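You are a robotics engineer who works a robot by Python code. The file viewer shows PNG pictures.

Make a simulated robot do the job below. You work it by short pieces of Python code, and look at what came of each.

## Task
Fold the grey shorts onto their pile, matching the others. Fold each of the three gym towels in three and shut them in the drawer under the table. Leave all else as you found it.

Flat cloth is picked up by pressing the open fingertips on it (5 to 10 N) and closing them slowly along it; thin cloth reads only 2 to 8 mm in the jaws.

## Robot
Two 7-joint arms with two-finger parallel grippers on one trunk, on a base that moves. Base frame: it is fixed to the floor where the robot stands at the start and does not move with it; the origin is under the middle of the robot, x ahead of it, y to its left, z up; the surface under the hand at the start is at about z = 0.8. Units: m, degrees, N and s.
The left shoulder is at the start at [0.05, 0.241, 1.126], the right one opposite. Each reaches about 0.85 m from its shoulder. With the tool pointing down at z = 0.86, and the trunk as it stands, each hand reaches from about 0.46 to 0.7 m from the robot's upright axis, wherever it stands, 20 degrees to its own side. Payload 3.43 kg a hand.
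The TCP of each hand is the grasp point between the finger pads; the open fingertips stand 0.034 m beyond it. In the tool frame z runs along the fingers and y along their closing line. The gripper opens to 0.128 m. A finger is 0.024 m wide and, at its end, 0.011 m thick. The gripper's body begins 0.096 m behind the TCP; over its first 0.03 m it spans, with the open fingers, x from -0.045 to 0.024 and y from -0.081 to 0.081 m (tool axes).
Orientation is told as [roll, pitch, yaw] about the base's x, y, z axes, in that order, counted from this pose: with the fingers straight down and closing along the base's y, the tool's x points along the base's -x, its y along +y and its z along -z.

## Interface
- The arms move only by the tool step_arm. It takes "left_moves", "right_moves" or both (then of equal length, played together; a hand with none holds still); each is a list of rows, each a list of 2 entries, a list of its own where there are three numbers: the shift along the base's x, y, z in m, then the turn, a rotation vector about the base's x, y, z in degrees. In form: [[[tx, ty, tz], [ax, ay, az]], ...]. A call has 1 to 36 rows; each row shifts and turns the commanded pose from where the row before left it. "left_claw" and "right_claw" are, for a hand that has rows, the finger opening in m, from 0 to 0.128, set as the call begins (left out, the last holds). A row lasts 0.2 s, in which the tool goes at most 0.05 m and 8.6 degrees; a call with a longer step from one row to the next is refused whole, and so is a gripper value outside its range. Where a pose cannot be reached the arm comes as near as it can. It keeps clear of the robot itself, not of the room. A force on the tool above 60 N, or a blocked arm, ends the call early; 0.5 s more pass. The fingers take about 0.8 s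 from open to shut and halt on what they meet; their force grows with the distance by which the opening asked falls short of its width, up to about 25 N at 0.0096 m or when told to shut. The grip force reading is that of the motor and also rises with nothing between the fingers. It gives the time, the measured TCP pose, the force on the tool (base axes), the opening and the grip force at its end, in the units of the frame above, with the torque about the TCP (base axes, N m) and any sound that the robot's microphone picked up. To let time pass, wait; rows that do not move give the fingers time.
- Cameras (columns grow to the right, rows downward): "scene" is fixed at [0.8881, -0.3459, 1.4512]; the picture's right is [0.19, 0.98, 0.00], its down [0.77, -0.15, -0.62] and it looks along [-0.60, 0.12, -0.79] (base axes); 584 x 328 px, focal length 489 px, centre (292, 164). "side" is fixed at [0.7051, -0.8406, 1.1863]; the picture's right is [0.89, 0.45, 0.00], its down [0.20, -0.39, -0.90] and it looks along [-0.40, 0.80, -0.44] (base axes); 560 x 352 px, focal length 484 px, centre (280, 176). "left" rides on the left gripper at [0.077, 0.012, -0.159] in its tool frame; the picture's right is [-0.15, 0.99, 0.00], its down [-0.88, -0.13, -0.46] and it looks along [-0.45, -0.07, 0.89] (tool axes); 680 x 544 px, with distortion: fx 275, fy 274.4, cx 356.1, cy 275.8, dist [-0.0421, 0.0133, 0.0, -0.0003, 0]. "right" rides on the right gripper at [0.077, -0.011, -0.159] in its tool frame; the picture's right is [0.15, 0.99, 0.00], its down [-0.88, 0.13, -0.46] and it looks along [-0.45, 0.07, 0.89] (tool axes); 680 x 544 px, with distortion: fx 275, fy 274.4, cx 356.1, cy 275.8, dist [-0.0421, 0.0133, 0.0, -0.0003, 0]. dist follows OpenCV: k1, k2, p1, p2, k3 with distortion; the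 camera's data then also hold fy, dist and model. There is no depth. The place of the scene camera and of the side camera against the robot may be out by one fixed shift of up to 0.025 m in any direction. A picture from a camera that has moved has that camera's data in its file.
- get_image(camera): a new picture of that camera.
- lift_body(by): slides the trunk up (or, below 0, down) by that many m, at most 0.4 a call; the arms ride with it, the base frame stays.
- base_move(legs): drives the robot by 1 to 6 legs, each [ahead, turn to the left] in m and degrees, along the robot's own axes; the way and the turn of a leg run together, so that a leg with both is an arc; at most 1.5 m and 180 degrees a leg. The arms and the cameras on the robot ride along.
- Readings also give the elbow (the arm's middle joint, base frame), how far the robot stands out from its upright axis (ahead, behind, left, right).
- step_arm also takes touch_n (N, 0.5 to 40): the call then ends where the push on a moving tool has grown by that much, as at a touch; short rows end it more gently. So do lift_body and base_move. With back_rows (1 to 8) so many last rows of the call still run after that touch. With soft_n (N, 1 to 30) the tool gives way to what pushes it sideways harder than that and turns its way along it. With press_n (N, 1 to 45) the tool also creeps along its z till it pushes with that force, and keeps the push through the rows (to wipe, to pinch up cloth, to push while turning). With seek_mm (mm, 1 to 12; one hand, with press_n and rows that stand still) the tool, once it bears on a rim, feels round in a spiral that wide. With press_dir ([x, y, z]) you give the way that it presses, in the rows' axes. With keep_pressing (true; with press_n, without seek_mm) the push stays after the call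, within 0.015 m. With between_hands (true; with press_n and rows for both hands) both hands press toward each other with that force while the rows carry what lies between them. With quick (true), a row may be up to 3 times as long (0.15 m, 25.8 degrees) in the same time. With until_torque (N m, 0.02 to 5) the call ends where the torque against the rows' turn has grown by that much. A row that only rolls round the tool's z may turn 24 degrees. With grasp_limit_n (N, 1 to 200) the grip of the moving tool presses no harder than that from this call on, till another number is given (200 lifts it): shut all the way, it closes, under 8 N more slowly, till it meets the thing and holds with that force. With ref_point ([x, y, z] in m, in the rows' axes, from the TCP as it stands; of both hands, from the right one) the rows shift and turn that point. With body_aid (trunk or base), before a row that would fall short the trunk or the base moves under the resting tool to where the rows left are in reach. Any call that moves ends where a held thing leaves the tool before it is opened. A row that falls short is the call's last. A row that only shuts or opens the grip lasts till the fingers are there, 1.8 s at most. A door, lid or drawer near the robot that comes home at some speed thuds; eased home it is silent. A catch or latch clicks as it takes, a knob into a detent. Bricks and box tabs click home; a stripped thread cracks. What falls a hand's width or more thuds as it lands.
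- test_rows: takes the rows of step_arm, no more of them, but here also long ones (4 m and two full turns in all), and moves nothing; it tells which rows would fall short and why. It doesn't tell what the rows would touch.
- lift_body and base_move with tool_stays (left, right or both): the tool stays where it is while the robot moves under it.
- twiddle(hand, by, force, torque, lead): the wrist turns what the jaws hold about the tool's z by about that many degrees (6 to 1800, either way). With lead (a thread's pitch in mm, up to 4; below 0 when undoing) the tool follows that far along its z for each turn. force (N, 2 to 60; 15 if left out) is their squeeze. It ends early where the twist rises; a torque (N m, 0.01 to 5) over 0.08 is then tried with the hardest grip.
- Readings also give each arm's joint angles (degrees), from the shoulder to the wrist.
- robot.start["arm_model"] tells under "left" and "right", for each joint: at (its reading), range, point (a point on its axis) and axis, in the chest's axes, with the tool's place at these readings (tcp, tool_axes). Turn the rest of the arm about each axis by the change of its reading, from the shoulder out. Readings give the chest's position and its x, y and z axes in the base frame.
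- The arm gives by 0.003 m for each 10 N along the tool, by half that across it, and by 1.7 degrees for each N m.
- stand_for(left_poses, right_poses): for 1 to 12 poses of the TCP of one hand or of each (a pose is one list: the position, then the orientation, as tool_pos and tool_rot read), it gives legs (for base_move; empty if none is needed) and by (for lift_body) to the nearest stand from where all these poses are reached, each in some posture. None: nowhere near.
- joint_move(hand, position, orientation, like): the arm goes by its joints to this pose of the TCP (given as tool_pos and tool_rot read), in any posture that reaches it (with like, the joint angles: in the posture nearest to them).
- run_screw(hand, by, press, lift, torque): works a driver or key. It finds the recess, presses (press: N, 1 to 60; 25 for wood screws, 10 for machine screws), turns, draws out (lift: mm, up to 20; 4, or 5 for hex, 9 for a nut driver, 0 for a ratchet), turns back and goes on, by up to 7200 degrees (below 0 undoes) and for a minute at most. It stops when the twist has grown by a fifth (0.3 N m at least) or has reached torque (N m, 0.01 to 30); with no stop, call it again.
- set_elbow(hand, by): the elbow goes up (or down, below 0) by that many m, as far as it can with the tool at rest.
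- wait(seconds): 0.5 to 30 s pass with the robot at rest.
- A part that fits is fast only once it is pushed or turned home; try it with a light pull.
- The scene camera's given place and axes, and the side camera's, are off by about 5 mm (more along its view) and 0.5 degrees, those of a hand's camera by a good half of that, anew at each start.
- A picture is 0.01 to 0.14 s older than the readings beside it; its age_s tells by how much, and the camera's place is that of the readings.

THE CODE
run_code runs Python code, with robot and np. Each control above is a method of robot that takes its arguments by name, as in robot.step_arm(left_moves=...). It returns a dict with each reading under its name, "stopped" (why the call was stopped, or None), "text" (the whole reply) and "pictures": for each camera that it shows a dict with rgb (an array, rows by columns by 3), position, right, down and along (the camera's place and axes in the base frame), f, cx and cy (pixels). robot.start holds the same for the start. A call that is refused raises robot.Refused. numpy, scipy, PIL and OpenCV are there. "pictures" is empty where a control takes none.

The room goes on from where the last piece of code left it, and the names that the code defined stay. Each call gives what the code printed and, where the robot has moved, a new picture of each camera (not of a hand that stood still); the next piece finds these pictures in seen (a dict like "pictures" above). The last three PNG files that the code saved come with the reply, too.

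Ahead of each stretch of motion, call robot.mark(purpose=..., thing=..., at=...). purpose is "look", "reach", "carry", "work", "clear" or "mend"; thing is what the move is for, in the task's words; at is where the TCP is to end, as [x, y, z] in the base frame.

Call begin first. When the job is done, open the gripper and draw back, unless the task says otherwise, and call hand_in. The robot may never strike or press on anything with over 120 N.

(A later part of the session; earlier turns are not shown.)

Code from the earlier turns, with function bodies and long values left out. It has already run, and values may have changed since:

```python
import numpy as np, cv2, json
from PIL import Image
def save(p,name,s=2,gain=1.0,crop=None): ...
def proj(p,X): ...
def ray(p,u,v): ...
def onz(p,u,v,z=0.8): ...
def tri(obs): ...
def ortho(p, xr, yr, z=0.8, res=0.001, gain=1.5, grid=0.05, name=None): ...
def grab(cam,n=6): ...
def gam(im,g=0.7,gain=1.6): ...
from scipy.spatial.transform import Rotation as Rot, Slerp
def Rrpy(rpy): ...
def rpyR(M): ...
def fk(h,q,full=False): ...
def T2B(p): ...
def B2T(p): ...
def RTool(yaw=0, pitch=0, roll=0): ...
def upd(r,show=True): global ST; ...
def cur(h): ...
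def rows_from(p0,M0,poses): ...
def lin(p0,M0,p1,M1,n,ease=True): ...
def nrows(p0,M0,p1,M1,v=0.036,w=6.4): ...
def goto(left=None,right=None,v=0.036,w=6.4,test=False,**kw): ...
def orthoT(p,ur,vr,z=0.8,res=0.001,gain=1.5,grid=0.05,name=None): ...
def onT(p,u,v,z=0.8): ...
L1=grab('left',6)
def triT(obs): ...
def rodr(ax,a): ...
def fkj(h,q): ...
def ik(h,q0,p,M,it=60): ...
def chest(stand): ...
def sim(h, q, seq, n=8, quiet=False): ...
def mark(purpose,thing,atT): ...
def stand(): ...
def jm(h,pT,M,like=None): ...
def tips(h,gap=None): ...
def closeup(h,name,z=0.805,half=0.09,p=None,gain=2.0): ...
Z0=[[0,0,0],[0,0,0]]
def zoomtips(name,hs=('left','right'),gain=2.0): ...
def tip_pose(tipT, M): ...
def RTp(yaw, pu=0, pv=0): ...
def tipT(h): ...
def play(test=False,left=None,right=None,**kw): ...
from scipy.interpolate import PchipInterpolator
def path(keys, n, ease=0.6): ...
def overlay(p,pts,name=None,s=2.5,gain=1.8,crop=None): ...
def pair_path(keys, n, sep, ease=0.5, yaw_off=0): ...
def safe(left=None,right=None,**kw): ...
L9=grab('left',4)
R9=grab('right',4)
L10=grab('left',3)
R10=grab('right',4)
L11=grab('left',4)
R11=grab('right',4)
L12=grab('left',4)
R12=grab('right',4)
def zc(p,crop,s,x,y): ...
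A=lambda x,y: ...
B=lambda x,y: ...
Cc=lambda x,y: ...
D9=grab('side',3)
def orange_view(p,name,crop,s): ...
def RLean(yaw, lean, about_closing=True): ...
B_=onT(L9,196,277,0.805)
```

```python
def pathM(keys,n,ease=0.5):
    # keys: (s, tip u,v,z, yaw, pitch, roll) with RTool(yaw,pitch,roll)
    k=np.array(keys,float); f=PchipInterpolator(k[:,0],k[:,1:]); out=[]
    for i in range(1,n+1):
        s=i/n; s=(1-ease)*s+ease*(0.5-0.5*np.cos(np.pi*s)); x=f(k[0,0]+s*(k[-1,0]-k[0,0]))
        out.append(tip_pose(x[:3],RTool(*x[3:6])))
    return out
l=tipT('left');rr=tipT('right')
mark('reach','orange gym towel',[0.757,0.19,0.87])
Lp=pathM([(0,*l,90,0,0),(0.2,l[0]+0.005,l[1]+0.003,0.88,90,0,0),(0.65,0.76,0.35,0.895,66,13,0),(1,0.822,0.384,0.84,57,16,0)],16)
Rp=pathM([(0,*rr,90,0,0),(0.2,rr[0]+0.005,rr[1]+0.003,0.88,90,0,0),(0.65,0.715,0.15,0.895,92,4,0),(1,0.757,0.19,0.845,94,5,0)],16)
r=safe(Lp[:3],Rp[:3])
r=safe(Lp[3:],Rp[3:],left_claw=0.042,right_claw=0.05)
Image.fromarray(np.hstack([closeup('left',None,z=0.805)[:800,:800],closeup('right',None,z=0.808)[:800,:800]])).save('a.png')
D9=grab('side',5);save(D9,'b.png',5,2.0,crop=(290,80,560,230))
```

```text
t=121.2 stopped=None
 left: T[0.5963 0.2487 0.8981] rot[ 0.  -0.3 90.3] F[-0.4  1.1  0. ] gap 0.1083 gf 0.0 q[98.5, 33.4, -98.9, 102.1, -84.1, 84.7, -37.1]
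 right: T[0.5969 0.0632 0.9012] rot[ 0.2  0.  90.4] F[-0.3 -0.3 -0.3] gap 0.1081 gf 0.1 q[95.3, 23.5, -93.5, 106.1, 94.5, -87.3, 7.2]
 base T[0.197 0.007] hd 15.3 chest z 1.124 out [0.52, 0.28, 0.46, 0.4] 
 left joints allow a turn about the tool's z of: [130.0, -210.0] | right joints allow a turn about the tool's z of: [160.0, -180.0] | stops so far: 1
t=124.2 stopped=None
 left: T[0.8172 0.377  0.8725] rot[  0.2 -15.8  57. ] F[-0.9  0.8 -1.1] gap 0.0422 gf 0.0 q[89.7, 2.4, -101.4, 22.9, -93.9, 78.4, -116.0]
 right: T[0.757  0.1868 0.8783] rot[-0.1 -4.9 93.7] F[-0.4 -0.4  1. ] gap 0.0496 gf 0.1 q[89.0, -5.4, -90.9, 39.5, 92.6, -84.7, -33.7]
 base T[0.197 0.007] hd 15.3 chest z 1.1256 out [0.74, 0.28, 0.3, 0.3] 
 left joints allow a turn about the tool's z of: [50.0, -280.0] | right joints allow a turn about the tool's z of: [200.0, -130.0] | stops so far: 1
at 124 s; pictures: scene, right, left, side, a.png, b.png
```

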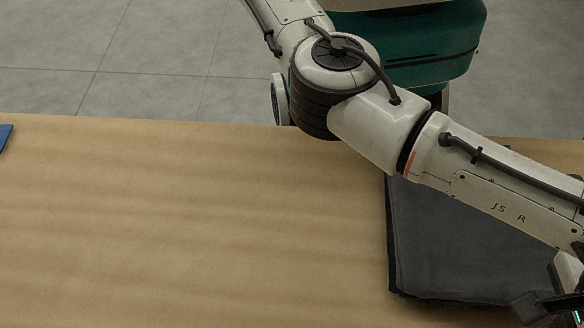

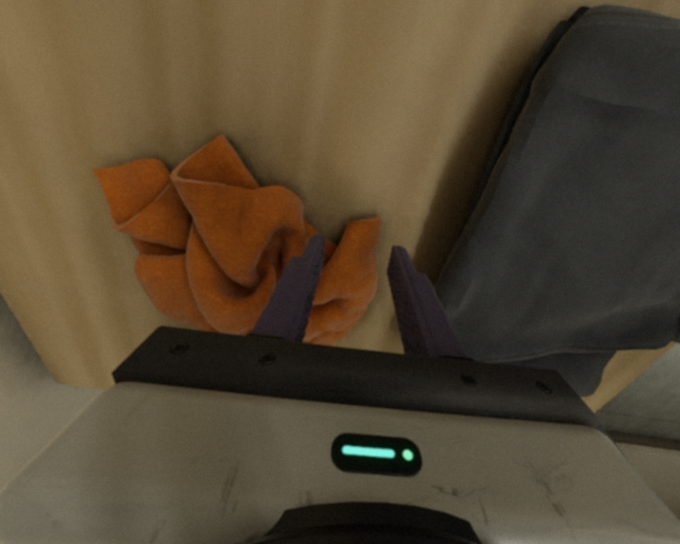

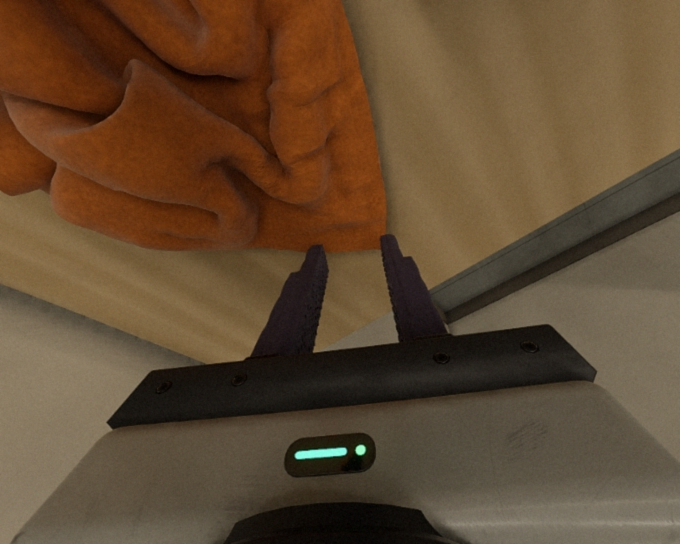

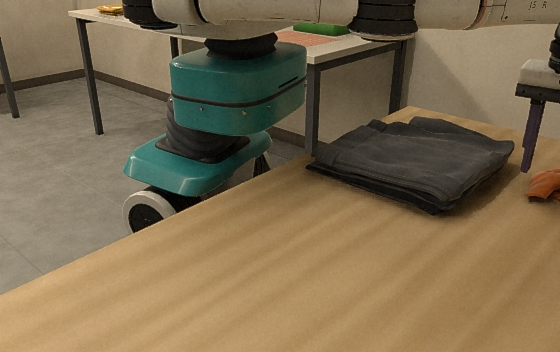

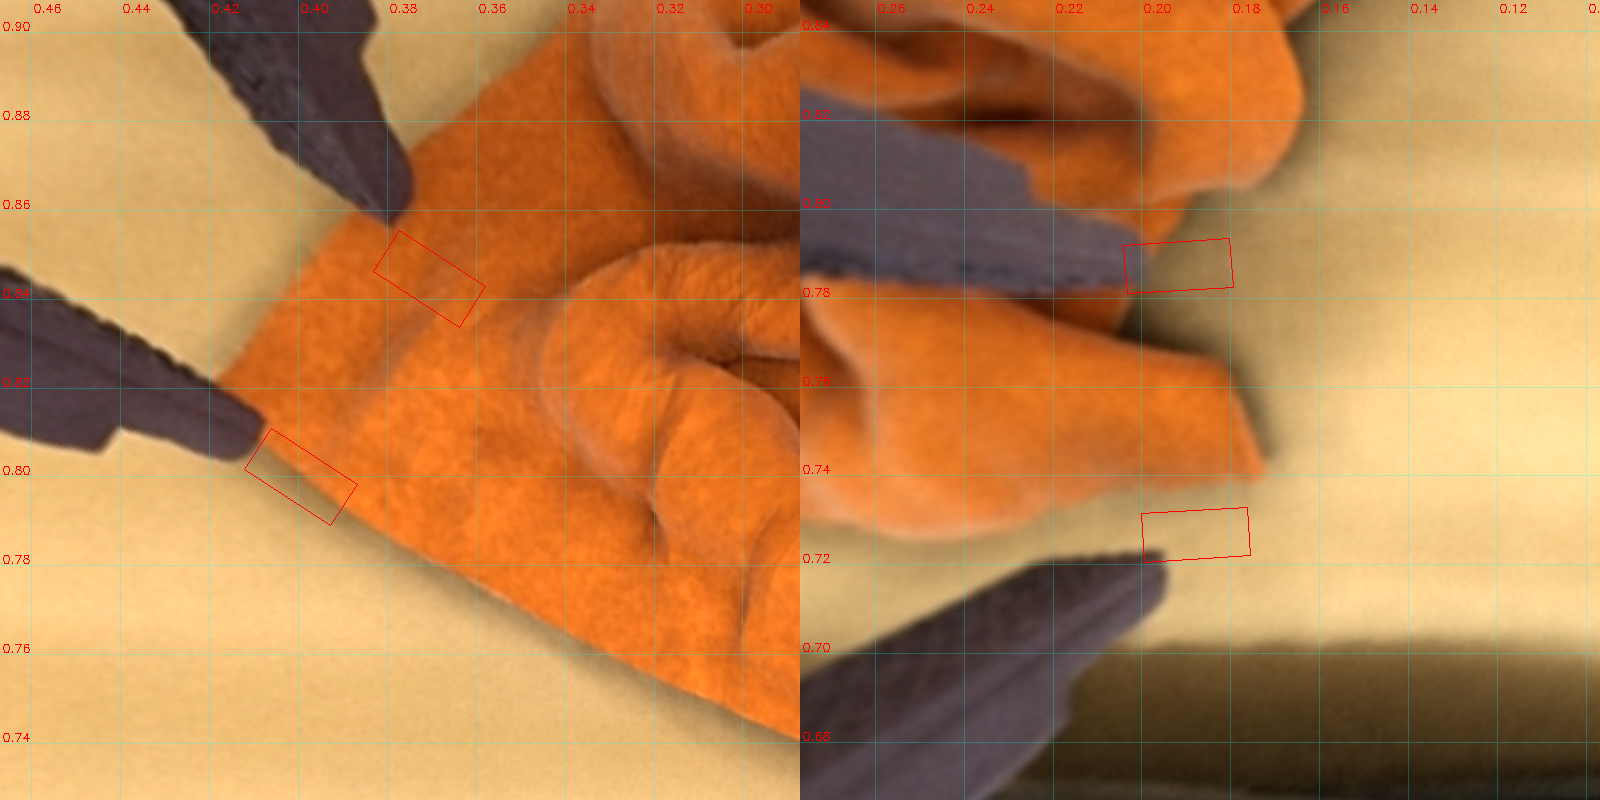

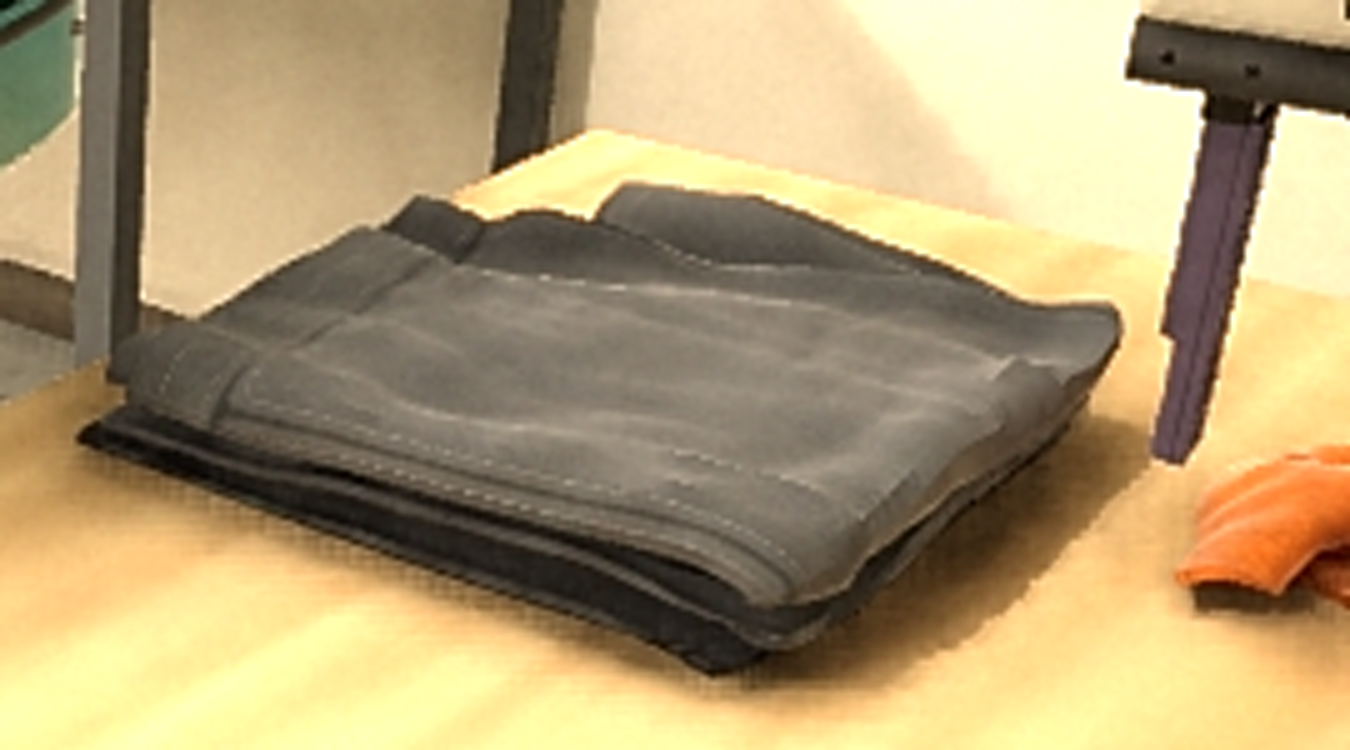

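```python
l=tipT('left');rr=tipT('right')
Lp=pathM([(0,*l,57,16,0),(1,0.828,0.385,0.812,57,16,0)],5)
Rp=pathM([(0,*rr,94,5,0),(1,0.754,0.19,0.806,94,5,0)],5)
r=safe(Lp,Rp)
r=upd(robot.step_arm(left_moves=[Z0]*7,right_moves=[Z0]*7,press_n=6,press_dir=[0,0,-1]))
r=upd(robot.step_arm(left_moves=[Z0]*5,right_moves=[Z0]*5,press_n=6,press_dir=[0,0,-1],left_claw=0,right_claw=0,grasp_limit_n=7.9))
zoomtips('a.png')
```

```text
t=125.6 stopped=None
 left: T[0.8228 0.377  0.845 ] rot[ -0.2 -16.   57.1] F[-0.8  0.8 -1.3] gap 0.0422 gf 0.0 q[85.4, -4.9, -97.8, 7.9, -96.6, 75.2, -123.1]
 right: T[0.755  0.1873 0.8407] rot[-0.1 -4.9 94.2] F[1.3 0.1 1.5] gap 0.0496 gf 0.2 q[86.3, -5.8, -94.4, 39.0, 93.5, -80.4, -34.4]
 base T[0.197 0.007] hd 15.3 chest z 1.1256 out [0.74, 0.28, 0.3, 0.3] 
 left joints allow a turn about the tool's z of: [50.0, -290.0] | right joints allow a turn about the tool's z of: [200.0, -130.0] | stops so far: 1
t=127.2 stopped=None
 left: T[0.8226 0.3766 0.8391] rot[ -0.3 -16.3  57.2] F[-0.5  1.7  6.9] gap 0.0422 gf 0.1 q[84.8, -4.4, -98.1, 8.9, -96.8, 74.5, -122.3]
 right: T[0.7545 0.1873 0.8361] rot[-0.3 -5.  94.2] F[ 2.1 -0.1  4.9] gap 0.0498 gf 0.2 q[85.7, -5.8, -94.5, 39.1, 93.0, -79.8, -34.3]
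 base T[0.197 0.007] hd 15.3 chest z 1.1256 out [0.74, 0.28, 0.3, 0.3] 
 left joints allow a turn about the tool's z of: [50.0, -290.0] | right joints allow a turn about the tool's z of: [200.0, -130.0] | stops so far: 1
t=131.8 stopped=None
 left: T[0.8219 0.3765 0.8394] rot[ -0.5 -16.5  57.3] F[1.1 1.8 5.6] gap 0.0049 gf 8.6 q[85.4, -1.1, -98.6, 15.8, -97.4, 74.7, -118.4]
 right: T[0.7552 0.1871 0.8359] rot[ 0.  -5.3 94.3] F[ 0.4 -0.2  5.4] gap 0.0059 gf 9.3 q[85.4, -5.8, -93.9, 38.6, 92.9, -80.0, -35.0]
 base T[0.197 0.007] hd 15.3 chest z 1.1256 out [0.74, 0.28, 0.29, 0.3] 
 left joints allow a turn about the tool's z of: [50.0, -290.0] | right joints allow a turn about the tool's z of: [200.0, -130.0] | stops so far: 1
at 132 s; pictures: scene, right, left, side, a.png
```

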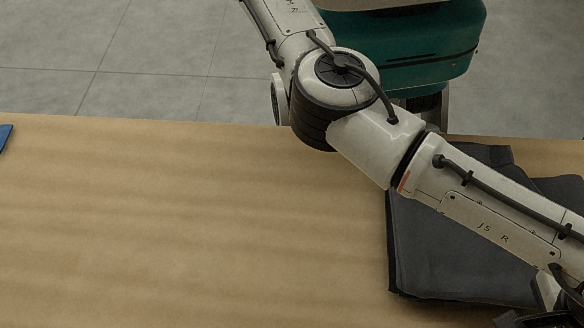

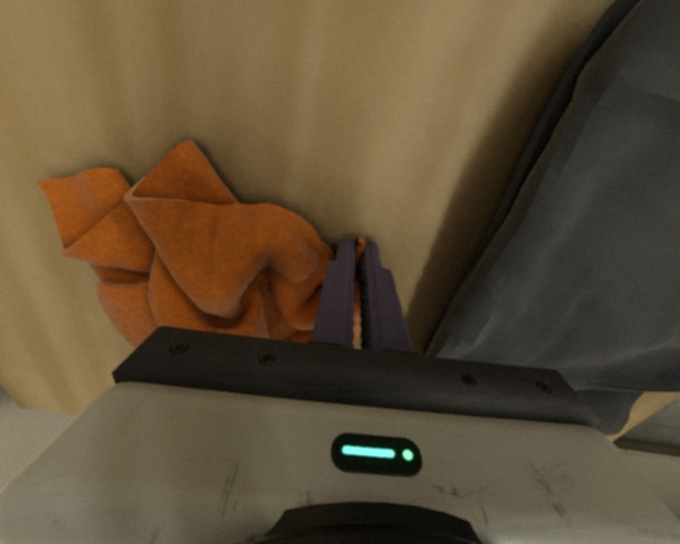

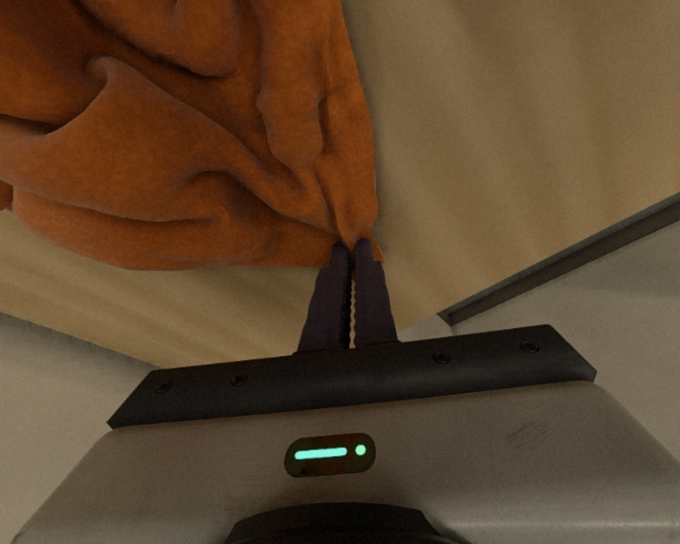

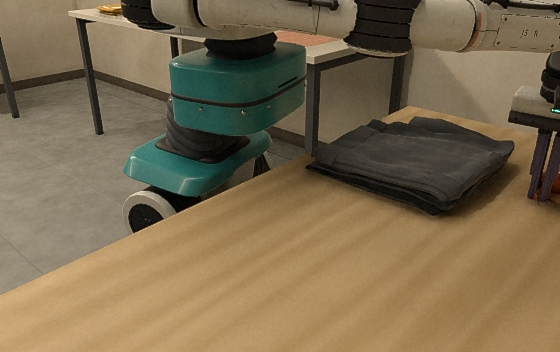

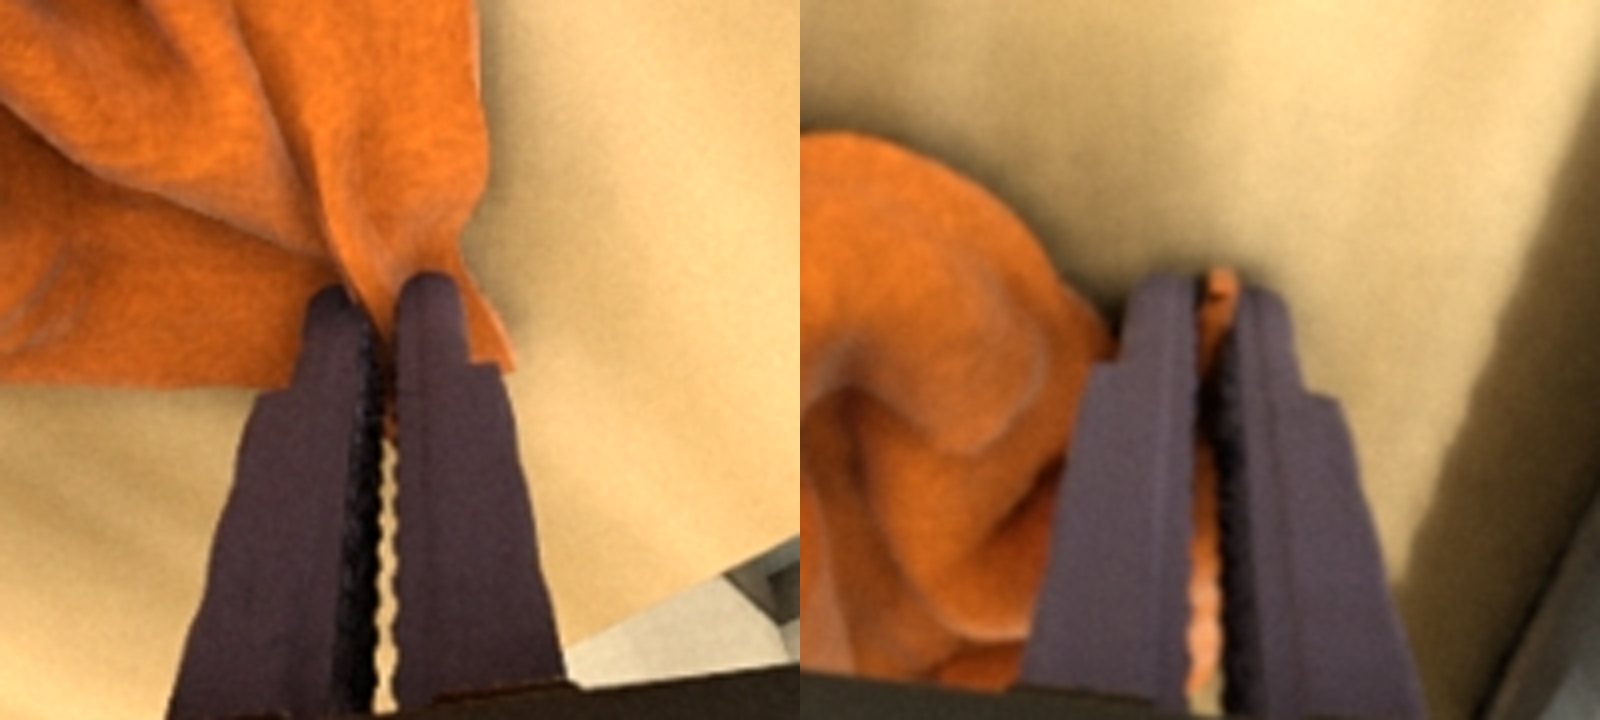

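```python
mark('work','orange gym towel',[0.77,0.18,1.15])
r=upd(robot.step_arm(left_moves=[Z0]*3,right_moves=[Z0]*3,left_claw=0,right_claw=0,grasp_limit_n=200),show=False)
r=upd(robot.lift_body(by=0.10))
l=tipT('left');rr=tipT('right')
Lp=path([(0,*l,57,9,13.5),(1,0.80,0.398,1.10,90,28,0)],11)
Rp=path([(0,*rr,94,0,5),(1,0.80,0.178,1.10,90,28,0)],11)
r=safe(Lp,Rp)
```

```text
t=134.2 stopped=None
 left: T[0.822  0.3766 0.9341] rot[ -0.1 -16.2  57.2] F[-1.3  0.7 -1.9] gap 0.004 gf 25.1 q[84.2, -4.2, -94.9, 9.5, -100.3, 74.6, -121.7]
 right: T[0.7551 0.1878 0.9319] rot[ 0.1 -5.2 94.3] F[ 2.1  0.4 -0.3] gap 0.0049 gf 25.0 q[85.2, -6.0, -94.3, 38.4, 93.0, -79.7, -35.0]
 base T[0.197 0.007] hd 15.3 chest z 1.2258 out [0.74, 0.28, 0.3, 0.3] 
 stops so far: 1
t=137.2 stopped=None
 left: T[0.7842 0.3981 1.1312] rot[-28.    0.1  89.9] F[-0.5 -0.6 -0.1] gap 0.0038 gf 25.4 q[101.5, 35.1, -88.2, 69.2, -93.4, 74.7, -70.2]
 right: T[0.7835 0.1777 1.1304] rot[-28.2   0.   89.9] F[ 0.6  0.2 -0.6] gap 0.0047 gf 25.1 q[107.9, -1.0, -96.7, 61.6, 81.6, -86.3, -12.4]
 base T[0.197 0.007] hd 15.3 chest z 1.2261 out [0.7, 0.28, 0.46, 0.29] 
 left joints allow a turn about the tool's z of: [100.0, -240.0] | right joints allow a turn about the tool's z of: [190.0, -160.0] | stops so far: 1
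at 137 s; pictures: scene, right, left, side
```

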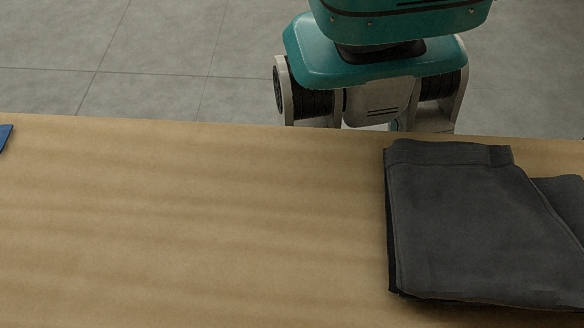

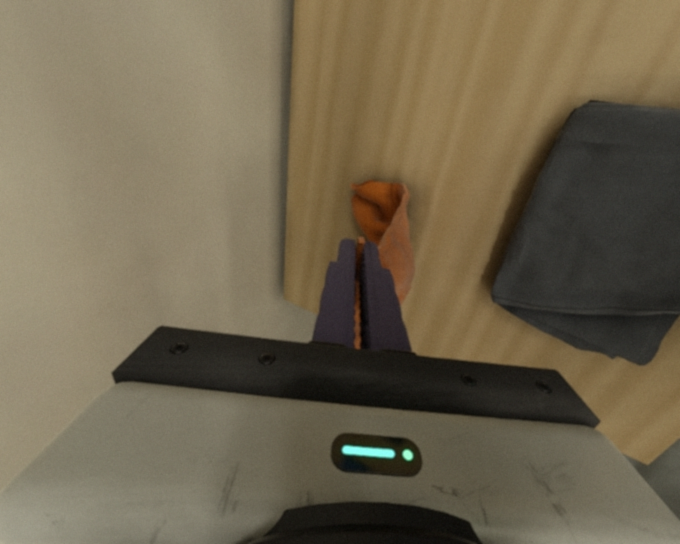

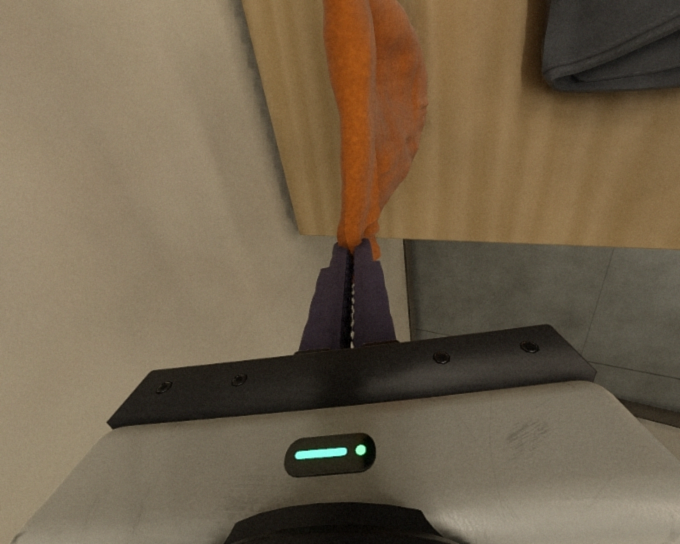

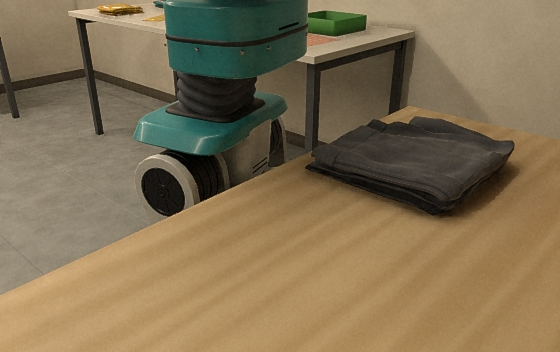

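```python
l=tipT('left');rr=tipT('right')
Lp=path([(0,*l,90,28,0),(0.7,0.785,0.39,1.30,90,48,0),(1,0.74,0.37,1.37,90,55,0)],11)
Rp=path([(0,*rr,90,28,0),(0.7,0.785,0.167,1.30,90,48,0),(1,0.74,0.145,1.37,90,55,0)],11)
r=safe(Lp,Rp)
```

```text
t=143.4 stopped=None
 left: T[0.7117 0.3697 1.3893] rot[-54.8   0.2  90. ] F[ 1.3 -0.7 -2.4] gap 0.0036 gf 24.5 q[121.4, 45.6, -77.4, 88.5, -95.9, 77.7, -58.5]
 right: T[0.7121 0.1446 1.3896] rot[-54.9  -0.1  90.1] F[0.5 0.4 0.1] gap 0.0047 gf 24.6 q[135.3, 2.2, -90.0, 74.5, 78.0, -99.1, -8.8]
 base T[0.197 0.007] hd 15.3 chest z 1.2265 out [0.63, 0.28, 0.52, 0.3] 
 left joints allow a turn about the tool's z of: [110.0, -230.0] | right joints allow a turn about the tool's z of: [180.0, -160.0] | stops so far: 1
at 144 s; pictures: scene, right, left, side
```

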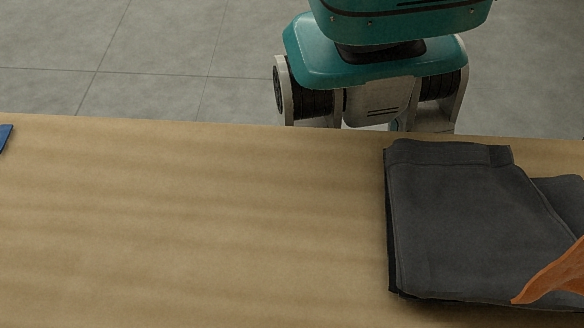

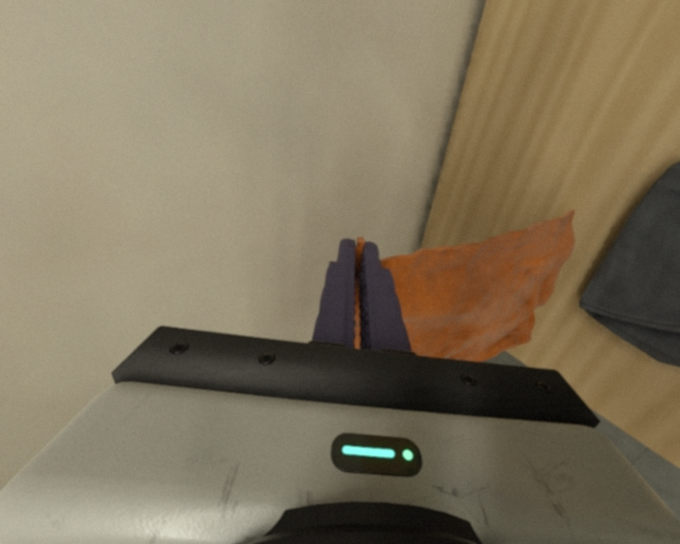

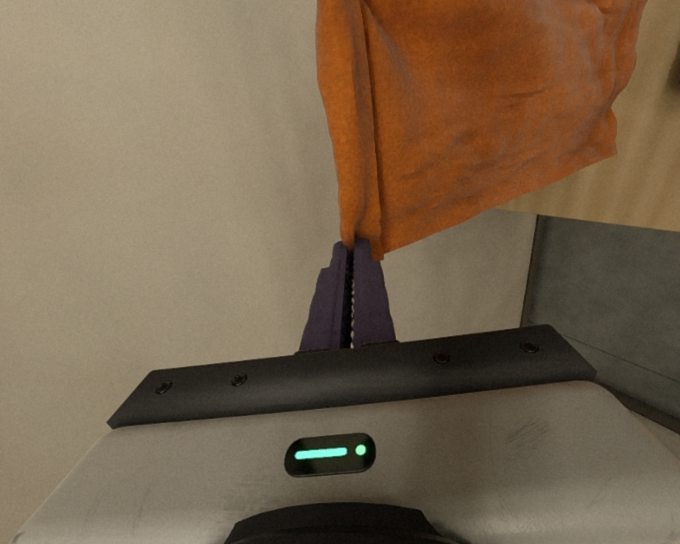

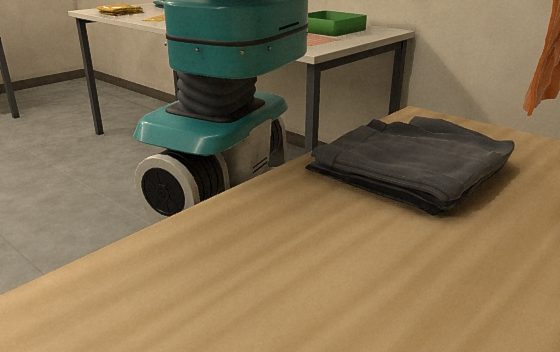

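```python
def plan_base(st,legs):
    u,v,h=st[:3]
    for d,a in legs:
        a_=np.radians(a);h_=np.radians(h)
        if abs(a)<1e-6: u+=d*np.cos(h_);v+=d*np.sin(h_)
        else: Rr=d/a_; u+=Rr*(np.sin(h_+a_)-np.sin(h_)); v+=Rr*(-np.cos(h_+a_)+np.cos(h_))
        h+=a
    return np.round([u,v,h],3)
st=stand(); hd=st[2]
def R2T(x,y,st=None):
    st=st or stand(); c,s=np.cos(np.radians(st[2])),np.sin(np.radians(st[2])); return np.array([st[0]+c*x-s*y,st[1]+s*x+c*y])
l=tipT('left');rr=tipT('right')
def RTr(yaw,pu,hd): return Rot.from_euler('z',hd,degrees=True).as_matrix()@RTp(yaw,pu,0)
Mg=RTr(90,48,hd)
tl=tip_pose([*R2T(0.50,0.114),1.36],Mg); tr=tip_pose([*R2T(0.50,-0.114),1.36],Mg)
mark('carry','orange gym towel',[0.40,-0.564,1.27])
r=safe(lin(*cur('left'),*tl,9),lin(*cur('right'),*tr,9))
legs=[[-0.24,62],[-0.30,0],[0,-62-hd]]
print(plan_base(st,legs))
if r and not r['stopped']: r=upd(robot.base_move(legs=legs))
```

```text
t=146.4 stopped=None
 left: T[0.6256 0.2425 1.3828] rot[-48.5  -0.4 105. ] F[ 0.7  0.9 -0.7] gap 0.0036 gf 25.2 q[132.4, 30.8, -78.4, 100.7, -93.6, 99.4, -21.4]
 right: T[0.6858 0.0226 1.3829] rot[-47.8   0.4 105.3] F[0.1 1.9 1.4] gap 0.0047 gf 25.3 q[134.7, 30.9, -81.2, 100.0, 88.5, -97.8, -21.5]
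 base T[0.197 0.007] hd 15.3 chest z 1.2257 out [0.51, 0.28, 0.45, 0.44] 
 left joints allow a turn about the tool's z of: [150.0, -190.0] | right joints allow a turn about the tool's z of: [190.0, -150.0] | stops so far: 1
[-0.027 -0.451  0.   ]
t=154.7 stopped=None
 left: T[ 0.4432 -0.3503  1.3828] rot[-48.5  -0.5  88. ] F[-0.1  0.4 -1. ] gap 0.0036 gf 24.7 q[133.3, 30.9, -79.5, 100.6, -93.0, 98.7, -21.4]
 right: T[ 0.4366 -0.578   1.3823] rot[-47.9   0.4  88. ] F[-0.3 -1.3  0.2] gap 0.0047 gf 24.4 q[134.6, 30.7, -81.2, 99.9, 88.3, -98.0, -21.3]
 base T[-0.032 -0.449] hd -1.6 chest z 1.225 out [0.51, 0.28, 0.45, 0.44] 
 stops so far: 1
at 155 s; pictures: scene, right, left, side
```

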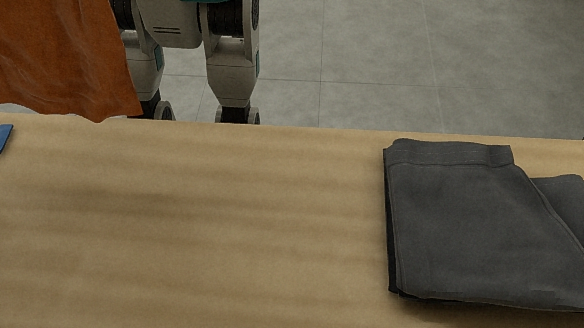

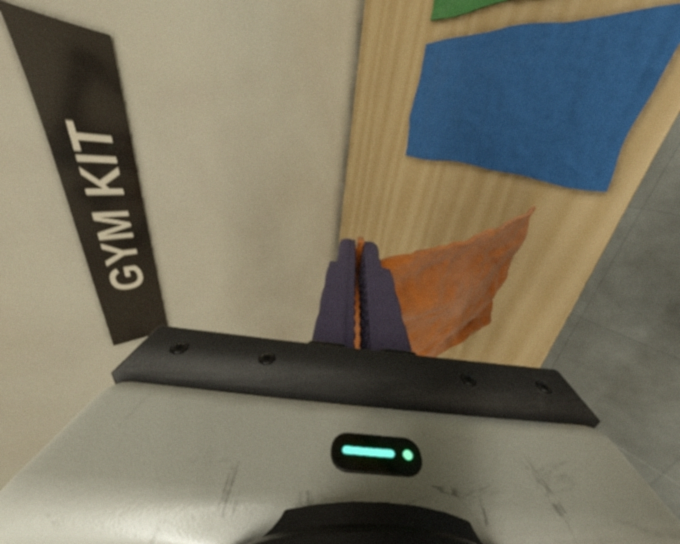

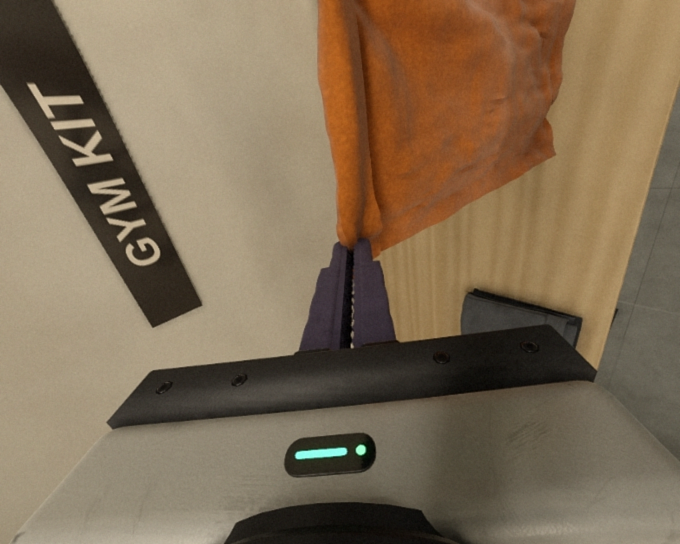

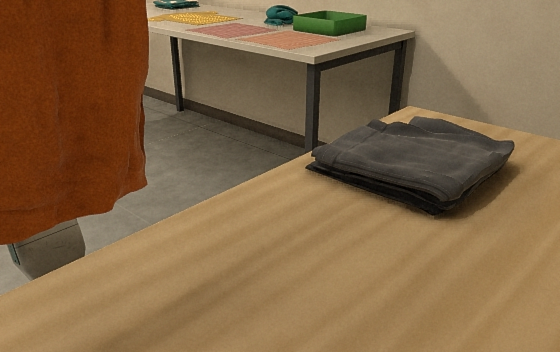

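```python
S10=grab('scene',3);D10=grab('side',3);L13=grab('left',2);R13=grab('right',3)
print('bottom left corner',triT([(S10,142,113),(D10,147,185),(L13,556,154)]))
print('mid bump',triT([(S10,98,122),(D10,108,210)]))
for px in [(607,190),(407,154),(426,44),(432,20)]: print(onT(R13,*px,0.804))
d=ray(R13,534,208);c=R13['position']
for z in (0.90,0.92,0.94): print('bottom right',B2T(c+d*(z-c[2])/d[2]))
print(tipT('left'),tipT('right'))
print('table edge',onT(R13,590,270),onT(R13,545,362),onT(L13,620,270))
```

```text
bottom left corner (array([ 0.4594, -0.3599,  0.9344]), [array([-0.9, -1.9]), array([5.4, 0.5]), array([ 1.8, -2.5])])
mid bump (array([ 0.4751, -0.4222,  0.9308]), [array([-1.2, -3.3]), array([3.5, 3.4])])
[ 0.388 -0.643  0.804]
[ 0.864  -0.6514  0.804 ]
[ 0.869  -0.9142  0.804 ]
[ 0.8642 -0.9622  0.804 ]
bottom right [ 0.47029369 -0.592671    0.9       ]
bottom right [ 0.46539676 -0.59459638  0.92      ]
bottom right [ 0.46049984 -0.59652176  0.94      ]
[ 0.46861342 -0.35096415  1.36027178] [ 0.4617561  -0.57900827  1.35950605]
table edge [ 0.3543 -0.4923  0.8   ] [ 0.3464 -0.2554  0.8   ] [ 0.3618 -0.1134  0.8   ]
at 157 s; pictures: none, as the robot has not moved
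```

```python
def pp(keys,n,sep,ease=0.4):
    # pair side by side along v (left at +v), tool yaw 90. keys: (s,u,v,z,pu[,ang])
    return pair_path([(k[0],k[1],k[2],k[3],(k[5] if len(k)>5 else 90),k[4],0) for k in keys],n,sep,ease)
def mid(): return (tipT('left')+tipT('right'))/2
m=mid(); VO=-0.455
mark('work','orange gym towel',[0.49,-0.569,0.86])
Lp,Rp=pp([(0,*m,48,88.3),(0.33,0.385,VO,1.25,36,90),(0.45,0.40,VO,1.218,33,90),(1,0.557,VO,1.068,15,90)],22,0.228)
r=safe(Lp,Rp)
```

```text
t=162.1 stopped=None
 left: T[ 0.5484 -0.3409  1.101 ] rot[-15.2   0.3  90.1] F[-1.1  0.2 -0.5] gap 0.0036 gf 24.8 q[105.2, 25.6, -94.2, 80.0, -89.3, 86.0, -33.8]
 right: T[ 0.5486 -0.5694  1.1006] rot[-15.    0.2  89.9] F[-0.5  0.7  0.8] gap 0.0047 gf 24.8 q[104.3, 21.2, -93.4, 75.6, 90.4, -86.2, -37.2]
 base T[-0.032 -0.449] hd -1.6 chest z 1.2254 out [0.63, 0.28, 0.42, 0.4] 
 left joints allow a turn about the tool's z of: [130.0, -200.0] | right joints allow a turn about the tool's z of: [210.0, -130.0] | stops so far: 1
at 162 s; pictures: scene, right, left, side
```

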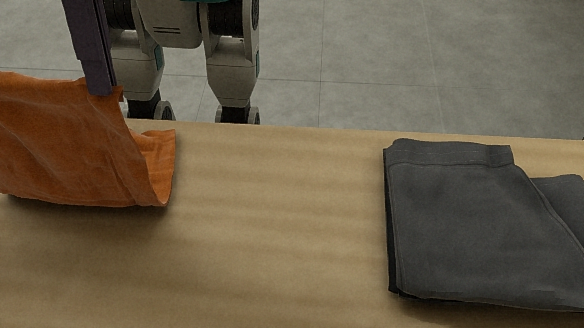

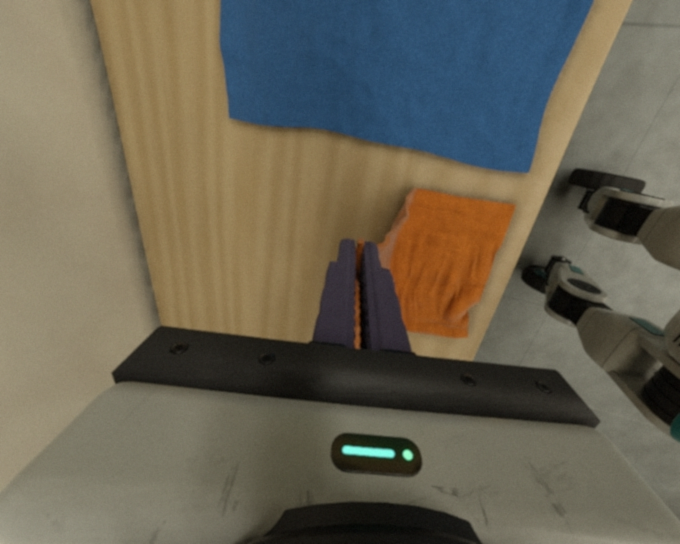

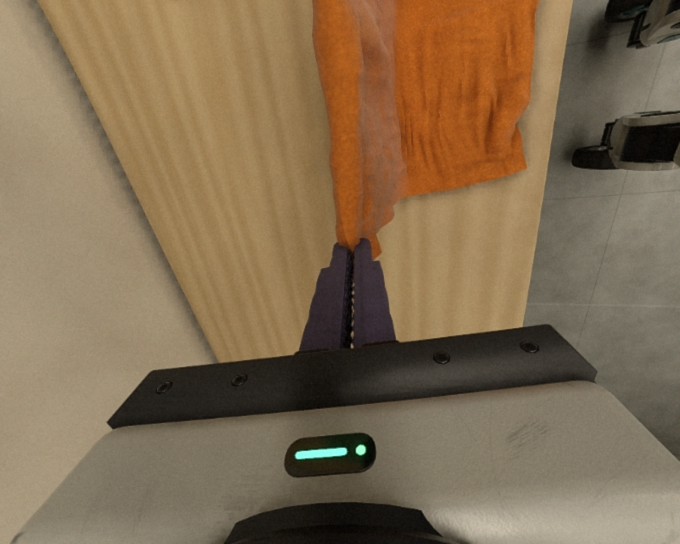

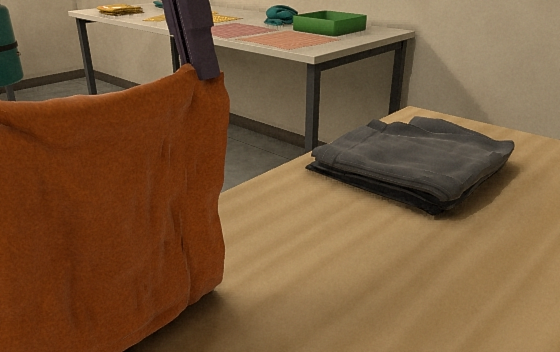

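```python
S11=grab('scene',3);L14=grab('left',2);R14=grab('right',3)
print(onT(R14,516,204,0.804),onT(R14,495,260,0.804),onT(R14,468,337,0.804),onT(L14,526,168,0.804),onT(L14,535,40,0.804),onT(S11,175,129,0.804),'foot',onT(S11,165,206,0.81),onT(S11,60,204,0.81),onT(R14,412,189,0.806))
orthoT(R14,(0.33,0.63),(-0.68,-0.28),z=0.804,res=0.0004,name='a.png',gain=1.8,grid=0.02)
```

```text
[ 0.3853 -0.595   0.804 ] [ 0.3836 -0.5043  0.804 ] [ 0.3762 -0.3477  0.804 ] [ 0.3816 -0.3488  0.804 ] [ 0.3876 -0.4923  0.804 ] [ 0.3762 -0.3521  0.804 ] foot [ 0.542  -0.3317  0.81  ] [ 0.5485 -0.4964  0.81  ] [ 0.5391 -0.5873  0.806 ]
at 164 s; pictures: a.png
```

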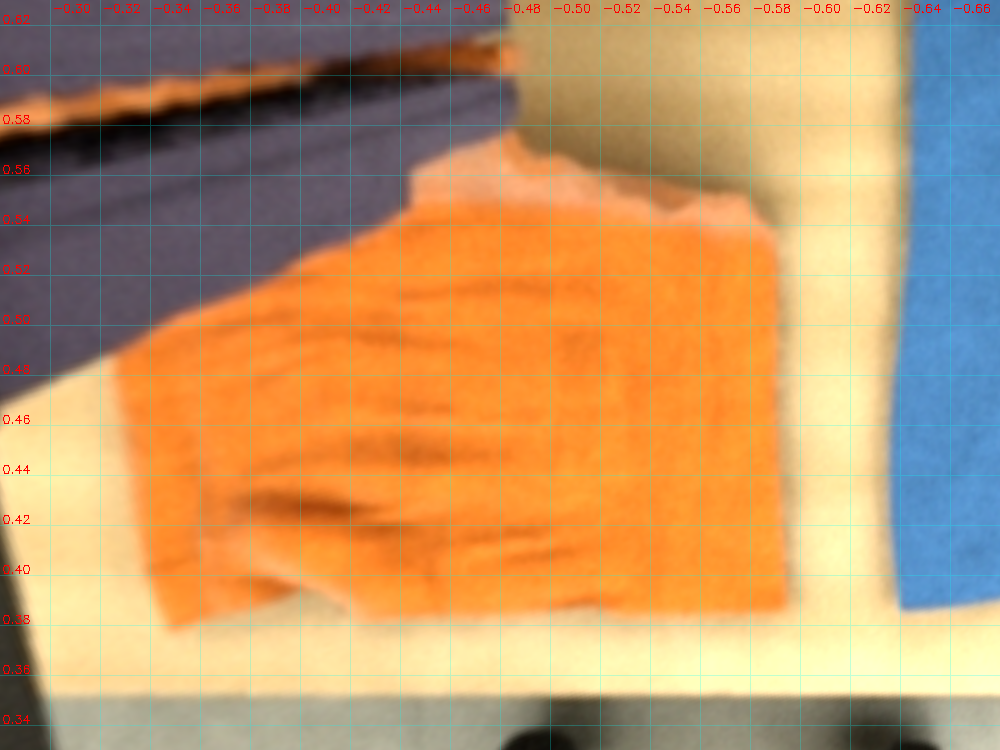

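```python
m=mid()
Lp,Rp=pp([(0,*m,15),(0.16,0.53,VO,1.062,13),(0.3,0.503,VO,1.04,11),(1,0.374,VO,0.914,0)],18,0.228)
r=safe(Lp,Rp)
S11=grab('scene',3);L14=grab('left',2);R14=grab('right',3)
orthoT(R14,(0.33,0.63),(-0.68,-0.28),z=0.808,res=0.0005,name='a.png',gain=1.8,grid=0.02)
orthoT(S11,(0.33,0.63),(-0.68,-0.28),z=0.808,res=0.0005,name='b.png',gain=1.8,grid=0.02)
```

```text
t=168.1 stopped=None
 left: T[ 0.3738 -0.3413  0.9478] rot[ 0.3 -0.3 89.9] F[-2.   1.1 -0.8] gap 0.0034 gf 25.3 q[93.0, 34.7, -101.2, 110.9, -90.9, 80.6, -12.2]
 right: T[ 0.373  -0.5691  0.9487] rot[ 0.  -0.1 90. ] F[ 1.  -1.6  0.3] gap 0.0046 gf 25.0 q[92.8, 32.3, -100.7, 108.8, 89.3, -80.5, -15.4]
 base T[-0.032 -0.449] hd -1.6 chest z 1.2246 out [0.48, 0.28, 0.46, 0.45] 
 left joints allow a turn about the tool's z of: [160.0, -180.0] | right joints allow a turn about the tool's z of: [180.0, -150.0] | stops so far: 1
at 169 s; pictures: scene, right, left, side, a.png, b.png
```

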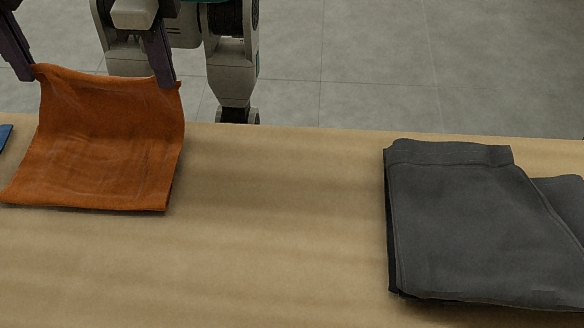

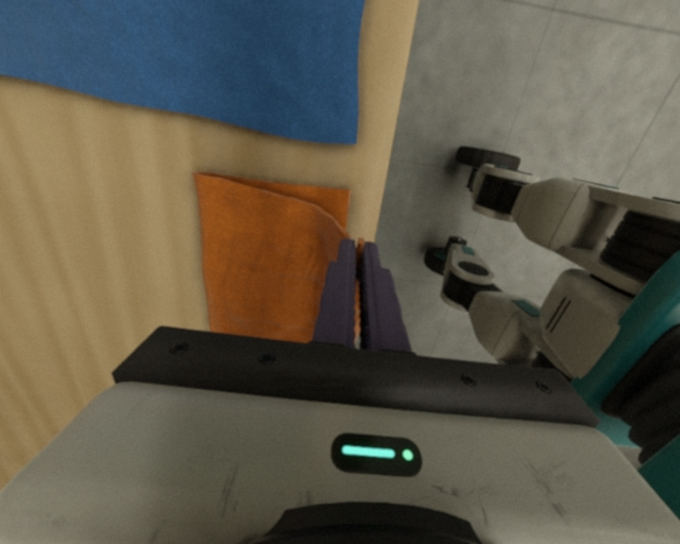

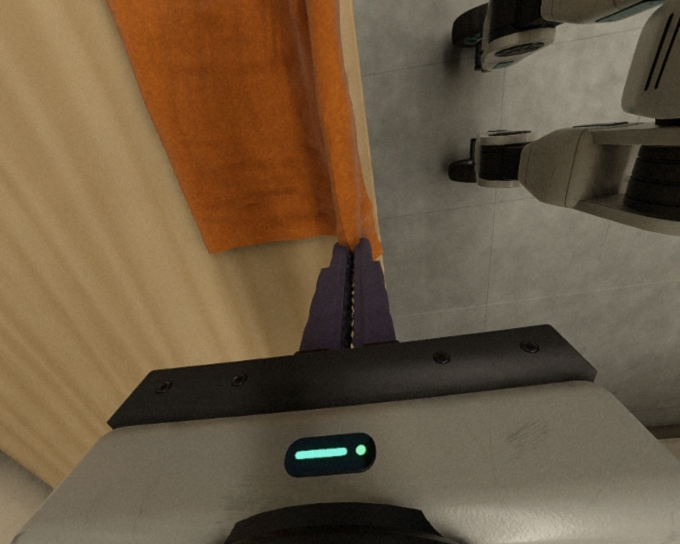

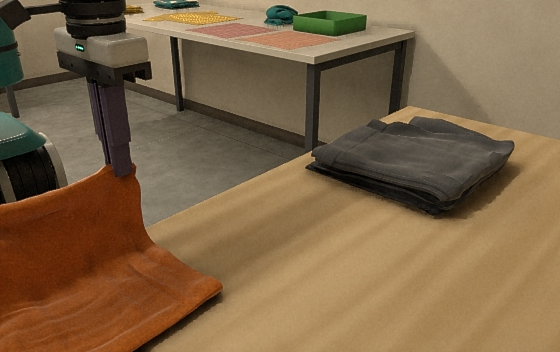

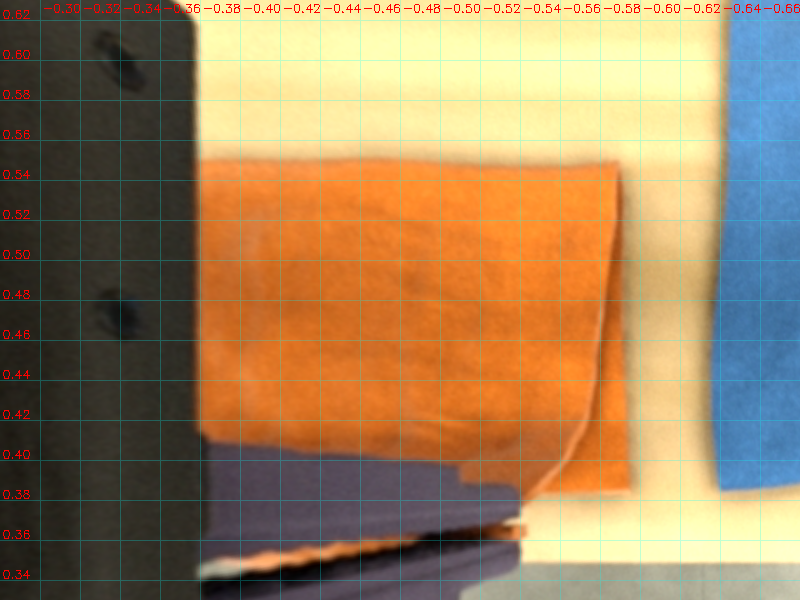

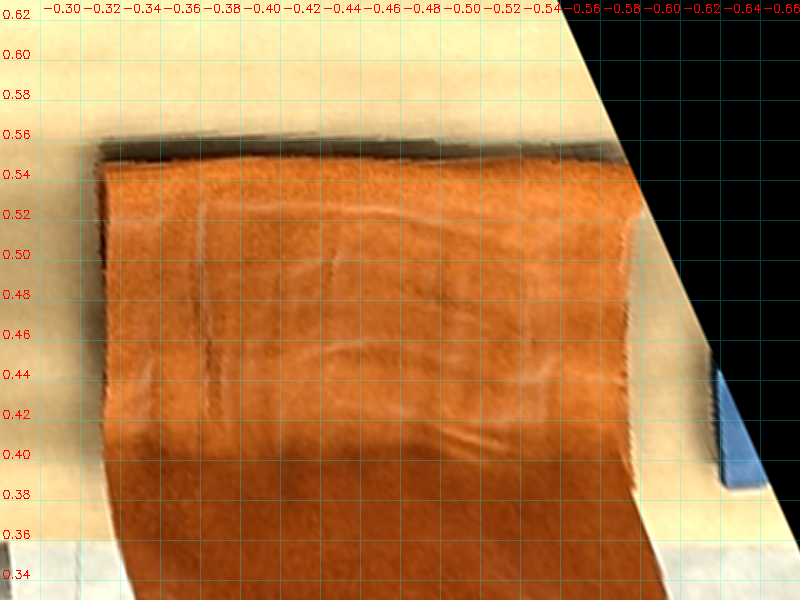

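```python
m=mid()
Lp,Rp=pp([(0,*m,0),(0.22,0.402,VO,0.907,-2),(0.42,0.427,VO,0.886,-5),(0.85,0.478,VO,0.838,-13),(1,0.492,VO,0.826,-15)],14,0.228)
r=safe(Lp,Rp)
S11=grab('scene',3);D11=grab('side',3)
save(S11,'a.png',5,1.8,crop=(0,90,240,240));save(D11,'b.png',5,1.8,crop=(0,190,260,352));zoomtips('c.png')
```

```text
t=172.6 stopped=None
 left: T[ 0.5006 -0.3415  0.8592] rot[14.8  0.1 89.9] F[-0.7  1.6  1.2] gap 0.0034 gf 25.0 q[79.8, 12.4, -99.9, 49.4, -80.4, 85.9, -52.1]
 right: T[ 0.5011 -0.5686  0.8592] rot[14.8 -0.2 90. ] F[0.6 0.2 1.4] gap 0.0047 gf 24.8 q[79.3, 6.5, -99.3, 41.9, 99.1, -87.2, -56.9]
 base T[-0.032 -0.449] hd -1.6 chest z 1.2255 out [0.66, 0.28, 0.36, 0.32] 
 left joints allow a turn about the tool's z of: [120.0, -230.0] | right joints allow a turn about the tool's z of: [230.0, -110.0] | stops so far: 1
at 173 s; pictures: scene, right, left, side, a.png, b.png, c.png
```

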